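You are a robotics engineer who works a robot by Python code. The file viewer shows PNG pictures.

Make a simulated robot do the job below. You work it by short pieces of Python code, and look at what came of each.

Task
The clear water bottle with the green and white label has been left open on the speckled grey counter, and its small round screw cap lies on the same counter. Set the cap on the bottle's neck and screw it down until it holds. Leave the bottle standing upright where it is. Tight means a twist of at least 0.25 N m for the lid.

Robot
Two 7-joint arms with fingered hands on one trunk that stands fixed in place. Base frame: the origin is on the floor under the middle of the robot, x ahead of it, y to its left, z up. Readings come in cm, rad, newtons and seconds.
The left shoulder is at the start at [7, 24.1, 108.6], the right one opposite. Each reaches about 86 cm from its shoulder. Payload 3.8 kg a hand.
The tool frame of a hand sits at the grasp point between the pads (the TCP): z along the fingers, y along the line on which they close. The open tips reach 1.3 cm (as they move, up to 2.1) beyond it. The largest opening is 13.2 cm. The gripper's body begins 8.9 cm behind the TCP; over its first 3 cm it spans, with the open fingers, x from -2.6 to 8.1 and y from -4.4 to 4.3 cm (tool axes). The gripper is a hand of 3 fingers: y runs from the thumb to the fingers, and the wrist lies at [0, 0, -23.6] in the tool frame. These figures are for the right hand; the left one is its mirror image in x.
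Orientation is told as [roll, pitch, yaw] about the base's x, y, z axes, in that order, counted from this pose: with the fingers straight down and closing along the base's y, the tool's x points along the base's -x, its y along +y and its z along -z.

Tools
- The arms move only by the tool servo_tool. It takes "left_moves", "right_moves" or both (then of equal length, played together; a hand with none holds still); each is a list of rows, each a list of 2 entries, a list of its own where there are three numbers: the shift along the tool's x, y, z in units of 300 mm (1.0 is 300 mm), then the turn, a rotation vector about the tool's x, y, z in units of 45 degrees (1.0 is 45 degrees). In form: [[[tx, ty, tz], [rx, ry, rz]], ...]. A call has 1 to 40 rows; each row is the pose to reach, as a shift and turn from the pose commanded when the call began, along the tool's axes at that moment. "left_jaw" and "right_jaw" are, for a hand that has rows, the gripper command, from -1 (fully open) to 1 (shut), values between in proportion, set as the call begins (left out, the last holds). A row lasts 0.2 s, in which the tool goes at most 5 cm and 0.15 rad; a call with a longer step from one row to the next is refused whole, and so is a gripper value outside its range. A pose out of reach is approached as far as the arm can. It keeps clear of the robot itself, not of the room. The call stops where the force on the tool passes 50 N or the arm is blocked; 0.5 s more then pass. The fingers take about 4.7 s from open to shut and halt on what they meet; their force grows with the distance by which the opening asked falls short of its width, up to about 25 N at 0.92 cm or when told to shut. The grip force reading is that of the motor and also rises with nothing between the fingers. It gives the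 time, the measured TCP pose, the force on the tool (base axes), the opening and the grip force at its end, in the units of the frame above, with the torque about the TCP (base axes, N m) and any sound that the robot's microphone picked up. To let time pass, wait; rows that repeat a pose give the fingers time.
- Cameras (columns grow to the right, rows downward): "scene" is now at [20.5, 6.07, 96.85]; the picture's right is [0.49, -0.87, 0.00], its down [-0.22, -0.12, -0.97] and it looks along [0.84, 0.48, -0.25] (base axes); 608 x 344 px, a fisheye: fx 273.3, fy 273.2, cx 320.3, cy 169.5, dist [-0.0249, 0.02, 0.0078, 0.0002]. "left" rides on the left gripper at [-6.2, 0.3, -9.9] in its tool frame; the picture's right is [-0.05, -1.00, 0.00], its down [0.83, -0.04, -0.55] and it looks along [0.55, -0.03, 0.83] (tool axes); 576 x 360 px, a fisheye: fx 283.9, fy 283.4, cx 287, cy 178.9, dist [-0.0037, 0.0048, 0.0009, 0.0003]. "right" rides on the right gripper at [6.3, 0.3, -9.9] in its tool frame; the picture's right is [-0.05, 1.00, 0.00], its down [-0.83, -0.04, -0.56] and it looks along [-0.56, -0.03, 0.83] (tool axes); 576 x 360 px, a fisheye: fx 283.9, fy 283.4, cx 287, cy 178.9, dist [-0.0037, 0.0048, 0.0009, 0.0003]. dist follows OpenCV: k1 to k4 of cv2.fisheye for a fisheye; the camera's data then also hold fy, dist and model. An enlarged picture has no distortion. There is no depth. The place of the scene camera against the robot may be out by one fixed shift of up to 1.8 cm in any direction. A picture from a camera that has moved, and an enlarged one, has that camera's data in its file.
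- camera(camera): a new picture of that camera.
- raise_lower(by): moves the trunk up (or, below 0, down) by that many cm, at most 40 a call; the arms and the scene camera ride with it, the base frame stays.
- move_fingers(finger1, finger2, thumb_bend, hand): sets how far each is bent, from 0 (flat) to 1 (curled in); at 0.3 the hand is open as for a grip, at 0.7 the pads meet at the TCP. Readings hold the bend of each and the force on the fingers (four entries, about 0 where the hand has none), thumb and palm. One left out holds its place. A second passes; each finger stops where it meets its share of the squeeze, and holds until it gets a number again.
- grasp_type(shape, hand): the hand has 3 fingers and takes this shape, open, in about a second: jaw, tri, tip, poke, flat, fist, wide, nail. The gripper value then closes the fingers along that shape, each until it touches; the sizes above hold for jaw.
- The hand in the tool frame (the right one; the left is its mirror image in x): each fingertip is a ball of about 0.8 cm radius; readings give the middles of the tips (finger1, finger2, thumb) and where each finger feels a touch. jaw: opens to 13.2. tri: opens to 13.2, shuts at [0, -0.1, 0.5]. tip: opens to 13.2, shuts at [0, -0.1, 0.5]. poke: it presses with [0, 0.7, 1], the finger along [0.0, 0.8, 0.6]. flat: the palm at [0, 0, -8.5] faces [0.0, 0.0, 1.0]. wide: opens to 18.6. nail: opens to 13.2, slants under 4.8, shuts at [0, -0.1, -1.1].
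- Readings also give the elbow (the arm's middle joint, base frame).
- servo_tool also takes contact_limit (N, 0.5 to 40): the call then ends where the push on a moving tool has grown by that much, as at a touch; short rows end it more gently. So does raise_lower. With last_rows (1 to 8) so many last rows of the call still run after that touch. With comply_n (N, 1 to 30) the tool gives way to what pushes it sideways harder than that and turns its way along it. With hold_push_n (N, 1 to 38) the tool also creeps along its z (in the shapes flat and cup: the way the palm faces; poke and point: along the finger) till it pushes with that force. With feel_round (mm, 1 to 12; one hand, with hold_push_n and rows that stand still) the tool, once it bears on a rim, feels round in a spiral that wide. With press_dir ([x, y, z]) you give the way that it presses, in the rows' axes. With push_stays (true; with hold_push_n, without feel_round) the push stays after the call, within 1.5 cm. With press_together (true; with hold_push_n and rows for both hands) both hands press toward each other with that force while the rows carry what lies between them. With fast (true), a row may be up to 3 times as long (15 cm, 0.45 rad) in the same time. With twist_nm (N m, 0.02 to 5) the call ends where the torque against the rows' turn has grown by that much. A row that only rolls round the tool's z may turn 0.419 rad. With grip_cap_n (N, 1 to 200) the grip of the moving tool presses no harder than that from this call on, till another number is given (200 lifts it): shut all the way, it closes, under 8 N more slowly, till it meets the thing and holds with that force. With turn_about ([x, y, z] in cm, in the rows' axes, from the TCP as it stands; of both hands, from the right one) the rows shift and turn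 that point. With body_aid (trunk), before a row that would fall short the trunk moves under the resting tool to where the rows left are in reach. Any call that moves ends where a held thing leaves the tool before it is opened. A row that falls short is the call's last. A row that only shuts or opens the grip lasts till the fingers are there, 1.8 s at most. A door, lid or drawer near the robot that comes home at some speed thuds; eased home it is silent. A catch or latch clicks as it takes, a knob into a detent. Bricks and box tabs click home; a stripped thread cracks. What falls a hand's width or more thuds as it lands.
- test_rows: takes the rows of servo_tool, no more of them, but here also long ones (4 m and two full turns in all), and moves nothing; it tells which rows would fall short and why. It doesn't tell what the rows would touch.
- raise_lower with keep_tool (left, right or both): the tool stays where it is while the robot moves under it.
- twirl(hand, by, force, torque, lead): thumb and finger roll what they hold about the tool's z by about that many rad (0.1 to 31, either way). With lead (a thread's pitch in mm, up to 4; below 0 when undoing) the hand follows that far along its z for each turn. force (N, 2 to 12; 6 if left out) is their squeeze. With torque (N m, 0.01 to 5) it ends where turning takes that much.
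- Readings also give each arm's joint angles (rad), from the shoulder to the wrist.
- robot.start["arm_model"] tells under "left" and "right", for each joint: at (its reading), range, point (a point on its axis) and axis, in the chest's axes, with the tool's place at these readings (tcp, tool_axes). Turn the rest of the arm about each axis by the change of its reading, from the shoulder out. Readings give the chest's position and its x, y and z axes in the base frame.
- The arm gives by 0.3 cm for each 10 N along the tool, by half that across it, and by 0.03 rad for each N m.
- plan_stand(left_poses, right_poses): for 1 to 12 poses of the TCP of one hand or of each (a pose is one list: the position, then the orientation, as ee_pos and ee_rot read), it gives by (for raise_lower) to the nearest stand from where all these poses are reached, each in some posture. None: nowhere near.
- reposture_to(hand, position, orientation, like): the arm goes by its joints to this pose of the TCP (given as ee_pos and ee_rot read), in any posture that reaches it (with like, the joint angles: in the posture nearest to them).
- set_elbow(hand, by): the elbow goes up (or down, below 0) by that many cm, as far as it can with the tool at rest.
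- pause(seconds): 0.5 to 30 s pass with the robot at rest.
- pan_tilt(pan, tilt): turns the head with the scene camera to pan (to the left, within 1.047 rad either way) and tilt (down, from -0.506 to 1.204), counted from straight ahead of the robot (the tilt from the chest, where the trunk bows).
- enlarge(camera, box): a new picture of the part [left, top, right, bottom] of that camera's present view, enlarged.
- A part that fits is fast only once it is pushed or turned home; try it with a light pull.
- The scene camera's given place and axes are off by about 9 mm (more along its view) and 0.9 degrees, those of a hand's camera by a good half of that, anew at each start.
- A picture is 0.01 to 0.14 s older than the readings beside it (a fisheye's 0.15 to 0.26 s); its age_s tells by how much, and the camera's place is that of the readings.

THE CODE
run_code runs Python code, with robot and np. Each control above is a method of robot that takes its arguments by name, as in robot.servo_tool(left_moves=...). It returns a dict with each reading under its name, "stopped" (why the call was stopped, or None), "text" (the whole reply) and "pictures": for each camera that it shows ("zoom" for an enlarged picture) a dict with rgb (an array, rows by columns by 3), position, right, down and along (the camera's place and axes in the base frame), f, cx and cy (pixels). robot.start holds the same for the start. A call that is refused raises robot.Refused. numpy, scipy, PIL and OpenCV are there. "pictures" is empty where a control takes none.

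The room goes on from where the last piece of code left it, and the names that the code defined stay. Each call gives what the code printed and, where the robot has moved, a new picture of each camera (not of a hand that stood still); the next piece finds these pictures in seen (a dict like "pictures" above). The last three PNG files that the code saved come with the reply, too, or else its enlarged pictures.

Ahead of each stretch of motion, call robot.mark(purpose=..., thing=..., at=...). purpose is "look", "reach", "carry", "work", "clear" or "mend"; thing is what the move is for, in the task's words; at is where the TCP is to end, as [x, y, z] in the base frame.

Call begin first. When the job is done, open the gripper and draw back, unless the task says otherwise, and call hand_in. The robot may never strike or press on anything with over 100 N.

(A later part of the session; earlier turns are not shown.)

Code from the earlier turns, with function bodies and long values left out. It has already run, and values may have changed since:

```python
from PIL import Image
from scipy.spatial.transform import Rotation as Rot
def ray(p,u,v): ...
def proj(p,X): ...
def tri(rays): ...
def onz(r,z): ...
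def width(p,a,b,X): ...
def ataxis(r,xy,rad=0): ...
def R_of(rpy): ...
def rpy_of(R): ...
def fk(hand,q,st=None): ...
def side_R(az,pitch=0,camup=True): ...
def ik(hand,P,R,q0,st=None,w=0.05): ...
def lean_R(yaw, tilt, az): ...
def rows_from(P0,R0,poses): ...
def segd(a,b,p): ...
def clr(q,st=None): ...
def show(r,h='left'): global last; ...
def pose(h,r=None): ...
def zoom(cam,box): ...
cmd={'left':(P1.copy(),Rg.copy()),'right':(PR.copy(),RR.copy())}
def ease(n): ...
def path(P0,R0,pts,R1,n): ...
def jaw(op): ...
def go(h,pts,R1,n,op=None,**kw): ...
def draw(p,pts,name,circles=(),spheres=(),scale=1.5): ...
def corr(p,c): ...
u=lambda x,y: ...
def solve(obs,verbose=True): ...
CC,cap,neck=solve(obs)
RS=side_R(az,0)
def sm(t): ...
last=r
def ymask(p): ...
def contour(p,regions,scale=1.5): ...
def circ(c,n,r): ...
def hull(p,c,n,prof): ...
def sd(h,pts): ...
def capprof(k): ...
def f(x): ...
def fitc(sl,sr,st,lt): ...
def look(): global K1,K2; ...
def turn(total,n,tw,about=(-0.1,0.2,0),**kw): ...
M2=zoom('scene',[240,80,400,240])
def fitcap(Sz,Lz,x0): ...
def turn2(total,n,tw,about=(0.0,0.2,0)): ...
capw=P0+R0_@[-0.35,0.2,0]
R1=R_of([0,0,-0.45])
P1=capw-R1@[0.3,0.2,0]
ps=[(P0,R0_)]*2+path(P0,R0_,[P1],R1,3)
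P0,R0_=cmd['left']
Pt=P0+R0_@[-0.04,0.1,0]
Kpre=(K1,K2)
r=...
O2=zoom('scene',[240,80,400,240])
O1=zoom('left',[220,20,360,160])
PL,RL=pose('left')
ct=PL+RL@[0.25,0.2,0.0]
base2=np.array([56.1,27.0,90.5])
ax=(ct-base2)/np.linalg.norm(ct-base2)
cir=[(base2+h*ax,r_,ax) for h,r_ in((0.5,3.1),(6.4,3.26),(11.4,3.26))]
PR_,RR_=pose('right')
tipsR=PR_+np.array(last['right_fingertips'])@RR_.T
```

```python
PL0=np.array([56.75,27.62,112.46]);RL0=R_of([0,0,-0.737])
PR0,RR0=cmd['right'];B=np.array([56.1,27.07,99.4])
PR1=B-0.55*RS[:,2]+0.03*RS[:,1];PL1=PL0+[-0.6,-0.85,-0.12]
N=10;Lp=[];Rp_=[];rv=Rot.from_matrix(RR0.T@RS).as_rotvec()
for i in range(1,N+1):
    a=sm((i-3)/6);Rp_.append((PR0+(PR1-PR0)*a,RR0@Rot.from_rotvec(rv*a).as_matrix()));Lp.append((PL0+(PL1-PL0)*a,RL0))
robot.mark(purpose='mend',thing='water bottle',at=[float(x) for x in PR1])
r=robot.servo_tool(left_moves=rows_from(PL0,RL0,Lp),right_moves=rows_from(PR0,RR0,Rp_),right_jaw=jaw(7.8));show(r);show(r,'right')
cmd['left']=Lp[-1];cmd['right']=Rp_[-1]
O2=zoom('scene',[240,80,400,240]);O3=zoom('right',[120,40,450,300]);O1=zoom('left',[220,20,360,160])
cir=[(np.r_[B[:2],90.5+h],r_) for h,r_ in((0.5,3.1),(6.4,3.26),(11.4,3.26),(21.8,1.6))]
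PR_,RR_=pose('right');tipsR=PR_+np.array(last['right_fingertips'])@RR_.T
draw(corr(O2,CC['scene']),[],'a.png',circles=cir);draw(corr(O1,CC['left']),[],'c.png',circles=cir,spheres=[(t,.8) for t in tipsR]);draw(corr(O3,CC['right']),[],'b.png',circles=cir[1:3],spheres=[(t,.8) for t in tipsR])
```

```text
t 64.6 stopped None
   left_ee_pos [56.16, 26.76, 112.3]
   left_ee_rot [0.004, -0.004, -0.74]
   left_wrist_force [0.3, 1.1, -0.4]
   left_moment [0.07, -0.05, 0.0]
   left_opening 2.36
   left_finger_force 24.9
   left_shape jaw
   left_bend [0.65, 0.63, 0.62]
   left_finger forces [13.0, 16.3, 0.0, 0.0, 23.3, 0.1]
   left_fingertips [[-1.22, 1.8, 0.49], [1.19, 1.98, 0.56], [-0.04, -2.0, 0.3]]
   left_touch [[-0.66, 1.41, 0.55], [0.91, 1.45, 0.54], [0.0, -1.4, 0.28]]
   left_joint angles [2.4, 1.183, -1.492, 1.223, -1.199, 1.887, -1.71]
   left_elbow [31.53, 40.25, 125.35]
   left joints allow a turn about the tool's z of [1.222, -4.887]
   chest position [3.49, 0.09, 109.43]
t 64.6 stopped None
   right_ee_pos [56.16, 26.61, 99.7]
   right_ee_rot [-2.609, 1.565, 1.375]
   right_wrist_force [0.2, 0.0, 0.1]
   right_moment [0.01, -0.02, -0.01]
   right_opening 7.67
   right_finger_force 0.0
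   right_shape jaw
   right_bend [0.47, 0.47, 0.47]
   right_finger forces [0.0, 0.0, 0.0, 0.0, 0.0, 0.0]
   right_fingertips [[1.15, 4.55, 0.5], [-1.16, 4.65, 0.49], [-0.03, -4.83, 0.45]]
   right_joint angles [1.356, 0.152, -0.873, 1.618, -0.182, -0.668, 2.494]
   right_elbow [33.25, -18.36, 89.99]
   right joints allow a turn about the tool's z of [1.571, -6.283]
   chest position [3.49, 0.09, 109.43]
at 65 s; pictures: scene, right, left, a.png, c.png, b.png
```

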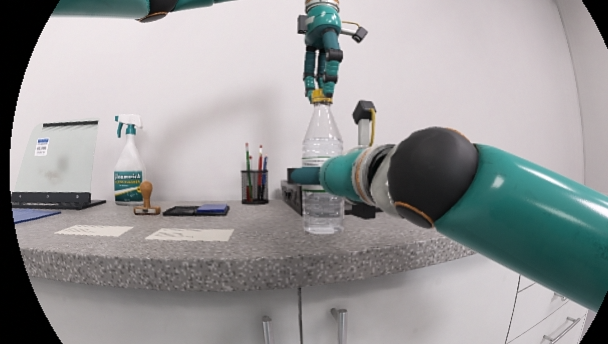

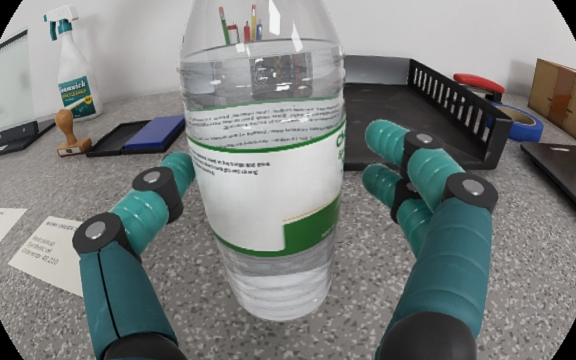

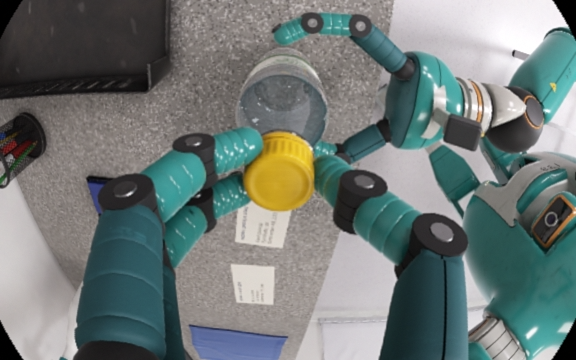

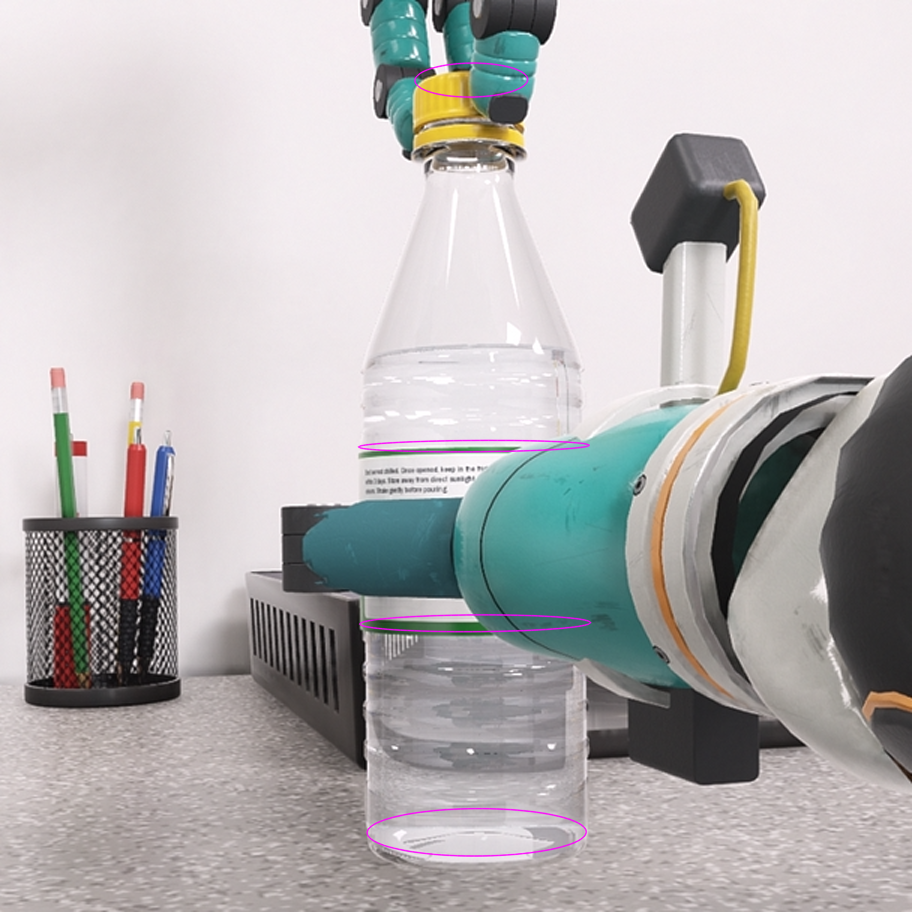

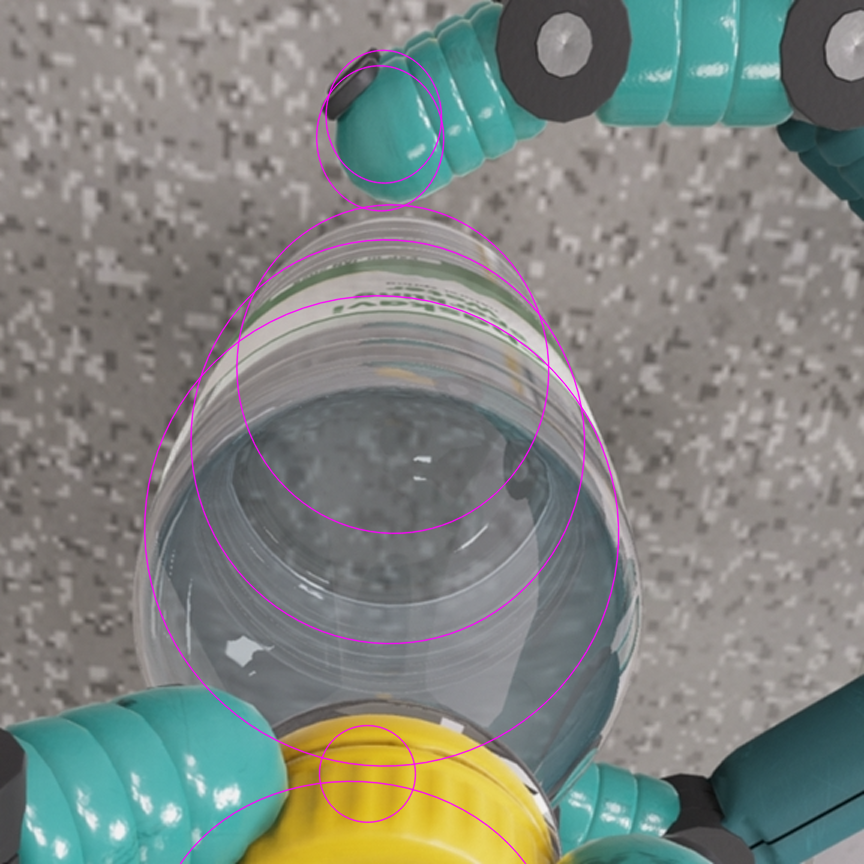

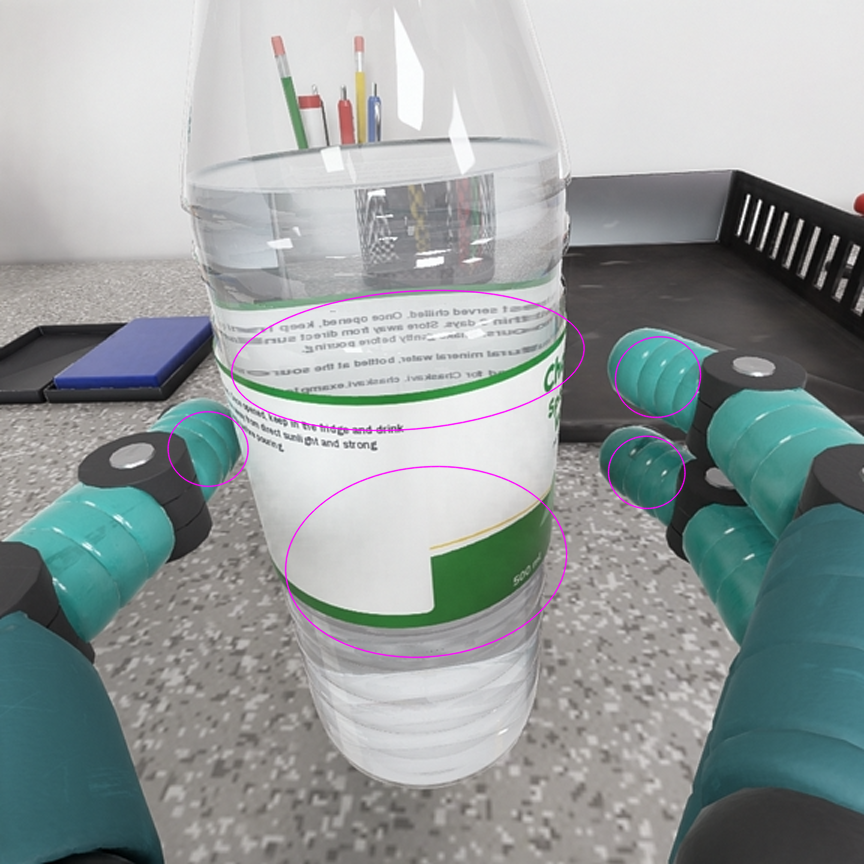

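```python
robot.mark(purpose='reach',thing='water bottle',at=[55.8,26.9,99.6])
rows=[[[0,-0.25/30,0],[0,0,0]]]+[[[0,-0.45/30,0],[0,0,0]]]*7
r=robot.servo_tool(right_moves=rows,right_jaw=1.0,grip_cap_n=200);show(r,'right');print(r['left_wrist_force'],r['left_moment'],r['left_finger forces'])
Q3=zoom('right',[120,40,450,300]);look();Kpre=(K1,K2)
if r['right_finger_force']>18 and r['right_opening']>4.8:
    robot.mark(purpose='work',thing='screw cap',at=[56.15,26.75,112.3])
    r=turn2(0.2,6,0.40,about=(0.2,0.2,0))
    print(r['right_fingertips'],r['right_touch'])
    look()
    Q4=zoom('right',[120,40,450,300])
    Image.fromarray(np.vstack([np.hstack([Kpre[0]['rgb'],K1['rgb']]),np.hstack([Q3['rgb'],Q4['rgb']])])).save('b.png')
```

```text
t 66.3 stopped None
   right_ee_pos [55.85, 26.91, 99.77]
   right_ee_rot [-2.538, 1.564, 1.444]
   right_wrist_force [0.9, 1.1, 0.1]
   right_mean force [0.38, 0.03, 0.09]
   right_moment [0.0, 0.01, 0.04]
   right_opening 5.39
   right_finger_force 24.8
   right_shape jaw
   right_bend [0.54, 0.54, 0.53]
   right_finger forces [11.7, 11.2, 0.1, 0.1, 22.4, 0.0]
   right_fingertips [[1.18, 3.52, 0.5], [-1.25, 3.48, 0.52], [-0.01, -3.44, 0.43]]
   right_touch [[1.19, 3.09, 0.41], [-1.19, 2.95, 0.53], [0.01, -3.06, 0.36]]
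   right_joint angles [1.353, 0.143, -0.873, 1.62, -0.188, -0.677, 2.491]
   right_elbow [33.49, -18.17, 89.62]
   right joints allow a turn about the tool's z of [1.571, -6.283]
   chest position [3.5, 0.09, 109.43]
[-0.8, -0.4, 0.4] [0.05, -0.01, -0.03] [12.8, 16.0, 0.1, 0.1, 23.7, 0.0]
t 68.5 stopped stopped in row 6 (left hand): the torque grew by the amount asked; the commanded pose is now the measured one
   left_ee_pos [56.15, 26.71, 112.28]
   left_ee_rot [0.008, 0.004, -0.893]
   left_wrist_force [-0.1, 0.2, 0.2]
   left_moment [0.03, -0.01, 0.33]
   left_opening 2.37
   left_finger_force 25.8
   left_shape jaw
   left_bend [0.65, 0.63, 0.62]
   left_finger forces [10.4, 18.0, 0.1, 0.0, 24.4, 0.1]
   left_fingertips [[-1.22, 1.7, 0.53], [1.15, 1.93, 0.48], [-0.04, -2.0, 0.3]]
   left_touch [[-0.8, 1.31, 0.41], [0.93, 1.45, 0.48], [0.04, -1.44, 0.35]]
   left_joint angles [2.402, 1.178, -1.501, 1.222, -1.199, 1.885, -1.864]
   left_elbow [31.52, 40.2, 125.76]
   left joints allow a turn about the tool's z of [1.047, -5.061]
   chest position [3.52, -0.1, 109.5]
   stopped in row 6 (left hand) the torque grew by the amount asked; the commanded pose is now the measured one
right [-0.3, 0.3, 0.2] [0.02, -0.01, -0.3] [11.7, 11.5, 0.1, 0.0, 23.2, 0.0]
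[[1.18, 3.52, 0.5], [-1.25, 3.48, 0.52], [-0.01, -3.44, 0.43]] [[1.2, 3.06, 0.35], [-1.2, 3.0, 0.49], [-0.05, -3.0, 0.39]]
at 68 s; pictures: scene, right, left, c.png, a.png, b.png
```

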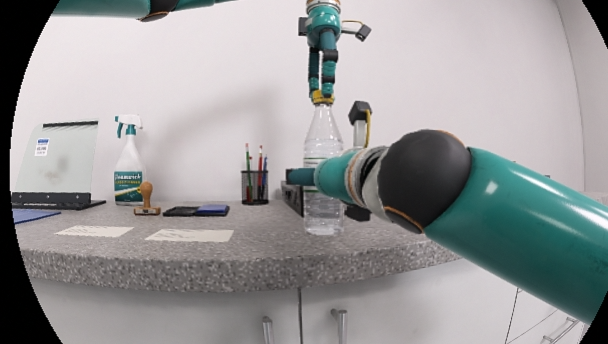

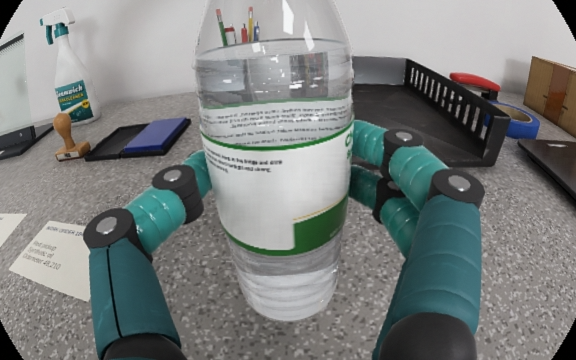

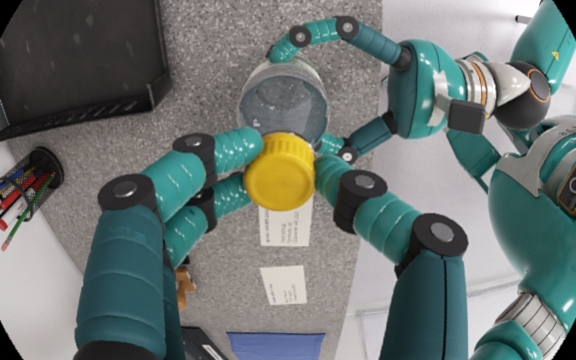

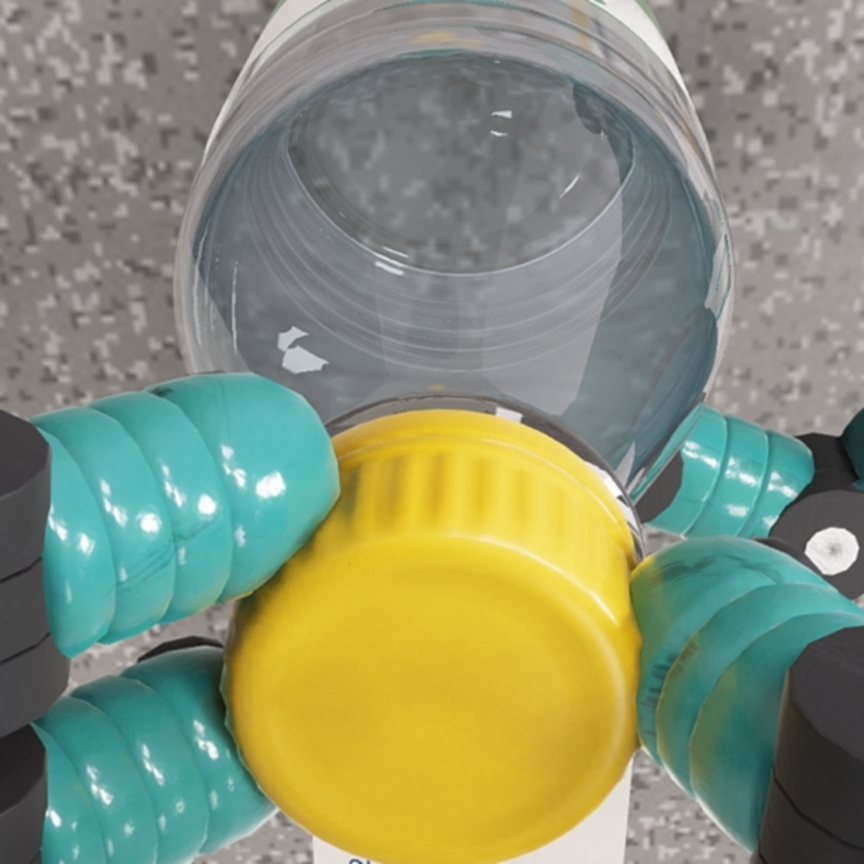

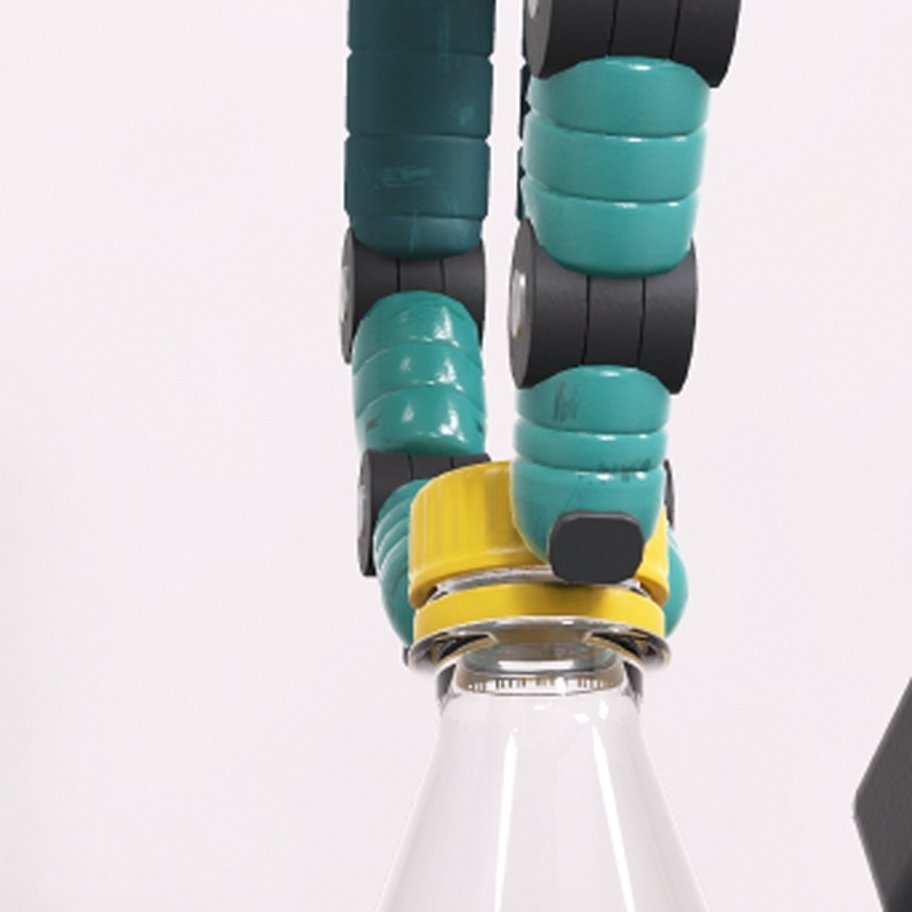

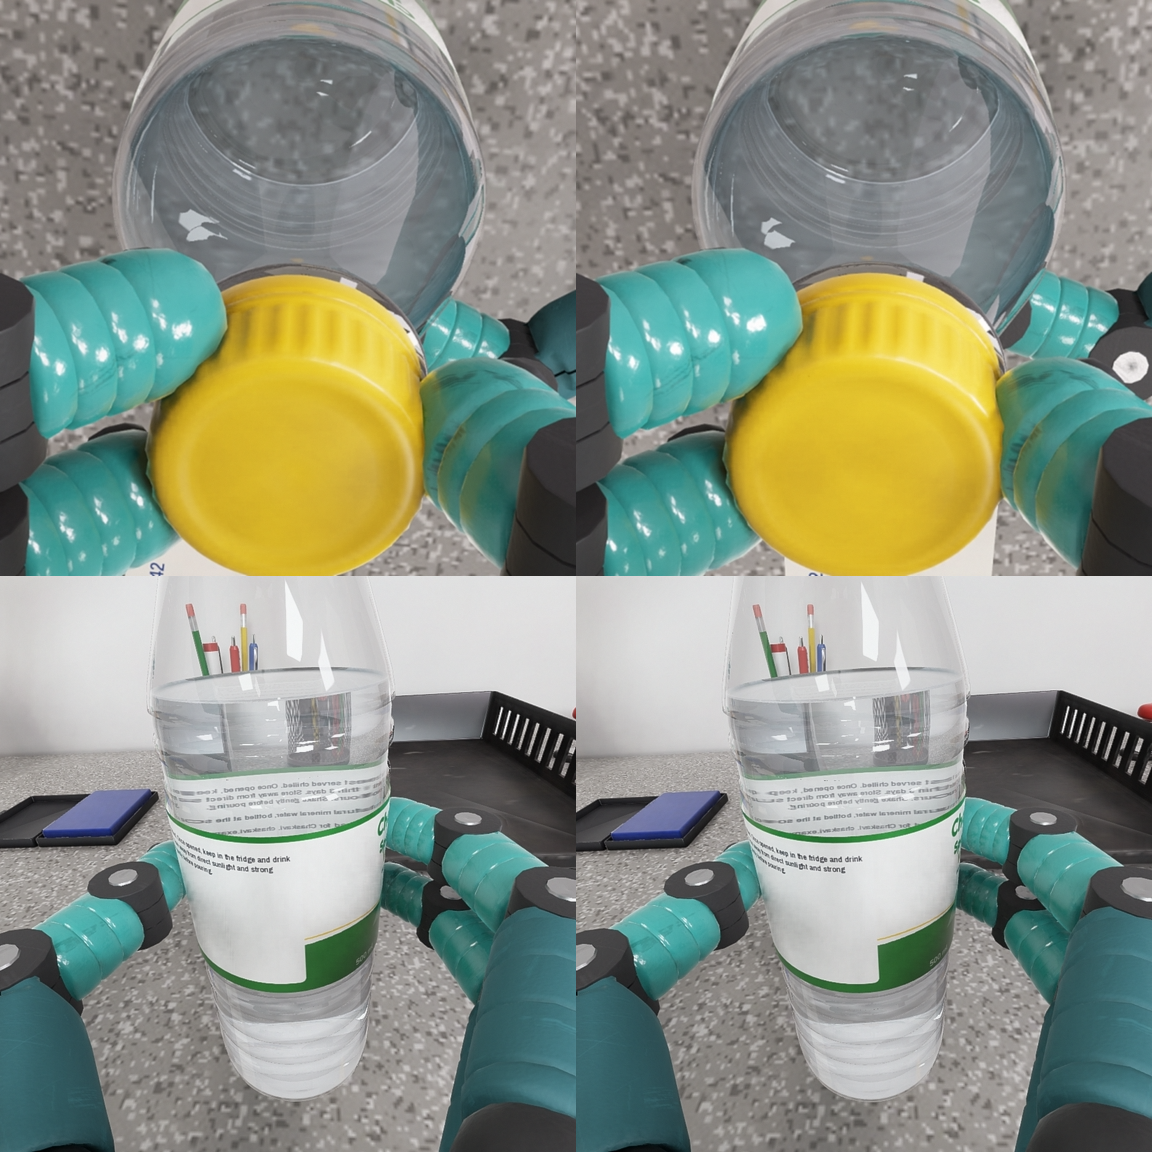

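```python
PL0,RL0=pose('left');PR0,RR0=pose('right')
PL1=PL0+[0,0,7.5];PR1=PR0-11*RR0[:,2]
N=14;Lp=[];Rp_=[]
for i in range(1,N+1):
    Lp.append((PL0+(PL1-PL0)*sm((i-4)/8),RL0));Rp_.append((PR0+(PR1-PR0)*sm((i-5)/9),RR0))
LM=rows_from(PL0,RL0,Lp);RM=rows_from(PR0,RR0,Rp_)
t=robot.test_rows(left_moves=LM,right_moves=RM)['text'];print(t)
if t.startswith('every'):
    robot.mark(purpose='clear',thing='water bottle and its cap',at=[float(x) for x in PL1])
    r=robot.servo_tool(left_moves=LM,right_moves=RM,left_jaw=jaw(9),right_jaw=-1.0);show(r);show(r,'right')
    E_=zoom('scene',[240,80,400,240]);F_=zoom('scene',[300,76,344,120]);G_=zoom('right',[150,0,420,240])
```

```text
every row is in reach
left fingertips at the last pose, as now bent (base frame): [[58.2, 26.8, 119.4], [56.9, 28.8, 119.4], [54.6, 25.5, 119.5]]
right fingertips at the last pose, as now bent (base frame): [[51.3, 16.6, 100.8], [51.3, 16.7, 98.4], [46.0, 21.3, 99.7]]
t 73.0 stopped None
   left_ee_pos [55.96, 26.74, 119.92]
   left_ee_rot [0.005, 0.003, -0.904]
   left_wrist_force [0.2, 0.9, 0.1]
   left_moment [0.0, -0.02, -0.01]
   left_opening 8.8
   left_finger_force 0.1
   left_shape jaw
   left_bend [0.43, 0.43, 0.44]
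   left_finger forces [0.0, 0.0, 0.0, 0.1, 0.0, 0.0]
   left_fingertips [[-1.19, 5.29, 0.47], [1.25, 5.37, 0.41], [-0.13, -5.35, 0.42]]
   left_joint angles [2.583, 1.065, -1.632, 0.948, -1.138, 2.004, -2.009]
   left_elbow [31.08, 35.98, 129.69]
   left joints allow a turn about the tool's z of [0.873, -5.236]
   chest position [3.52, -0.1, 109.51]
t 73.0 stopped None
   right_ee_pos [48.24, 18.66, 99.83]
   right_ee_rot [-2.36, 1.563, 1.614]
   right_wrist_force [0.3, 0.1, -0.2]
   right_moment [-0.02, 0.0, 0.0]
   right_opening 13.16
   right_finger_force 0.1
   right_shape jaw
   right_bend [0.3, 0.3, 0.3]
   right_finger forces [0.0, 0.0, 0.0, 0.0, 0.0, 0.0]
   right_fingertips [[1.18, 7.4, 0.45], [-1.21, 7.36, 0.39], [0.0, -7.55, 0.42]]
   right_joint angles [1.164, 0.316, -0.904, 2.082, -0.202, -0.892, 2.45]
   right_elbow [30.67, -25.53, 86.45]
   right joints allow a turn about the tool's z of [1.571, -6.283]
   chest position [3.52, -0.1, 109.51]
at 73 s; pictures: scene, right, left, 171_zoom.png, 172_zoom.png, 173_zoom.png
```

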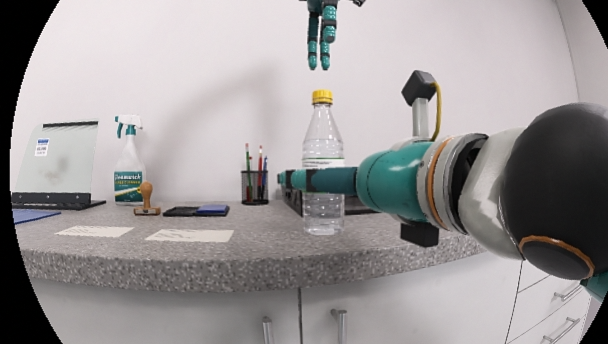

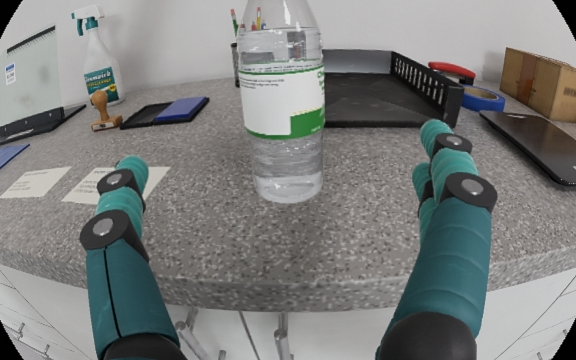

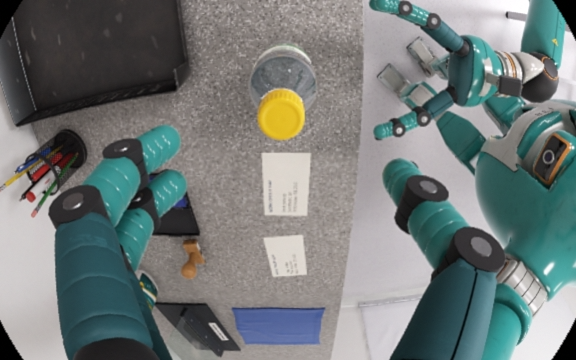

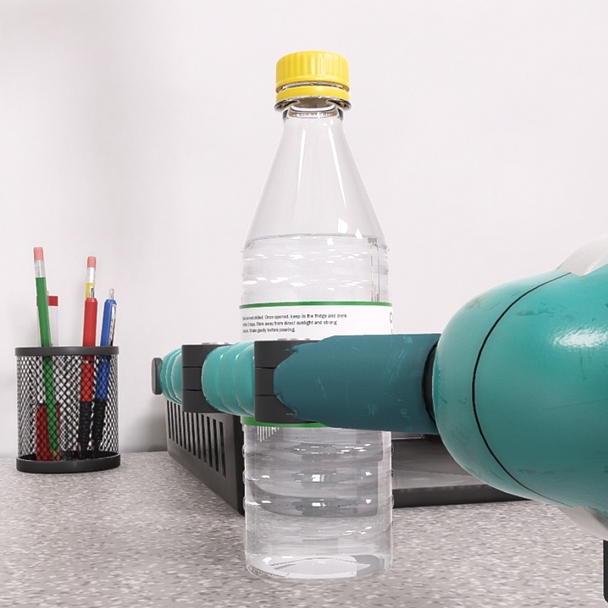

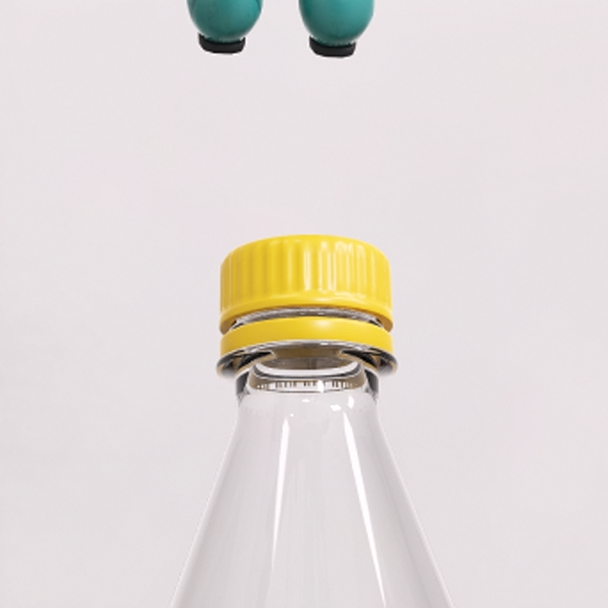

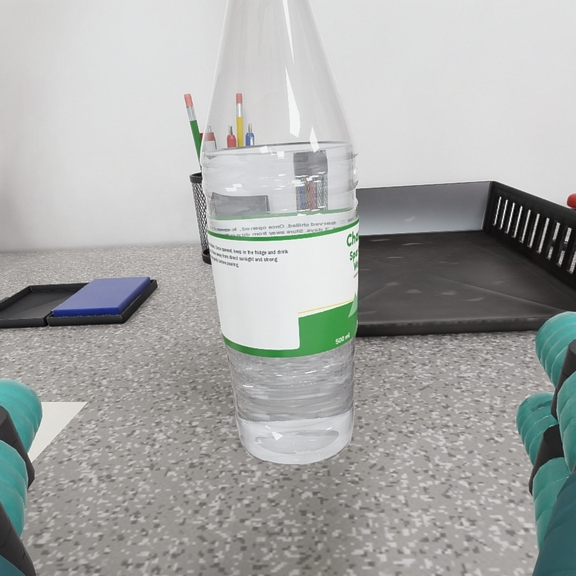

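Request:
hand_in()

```text
Handed in.
```

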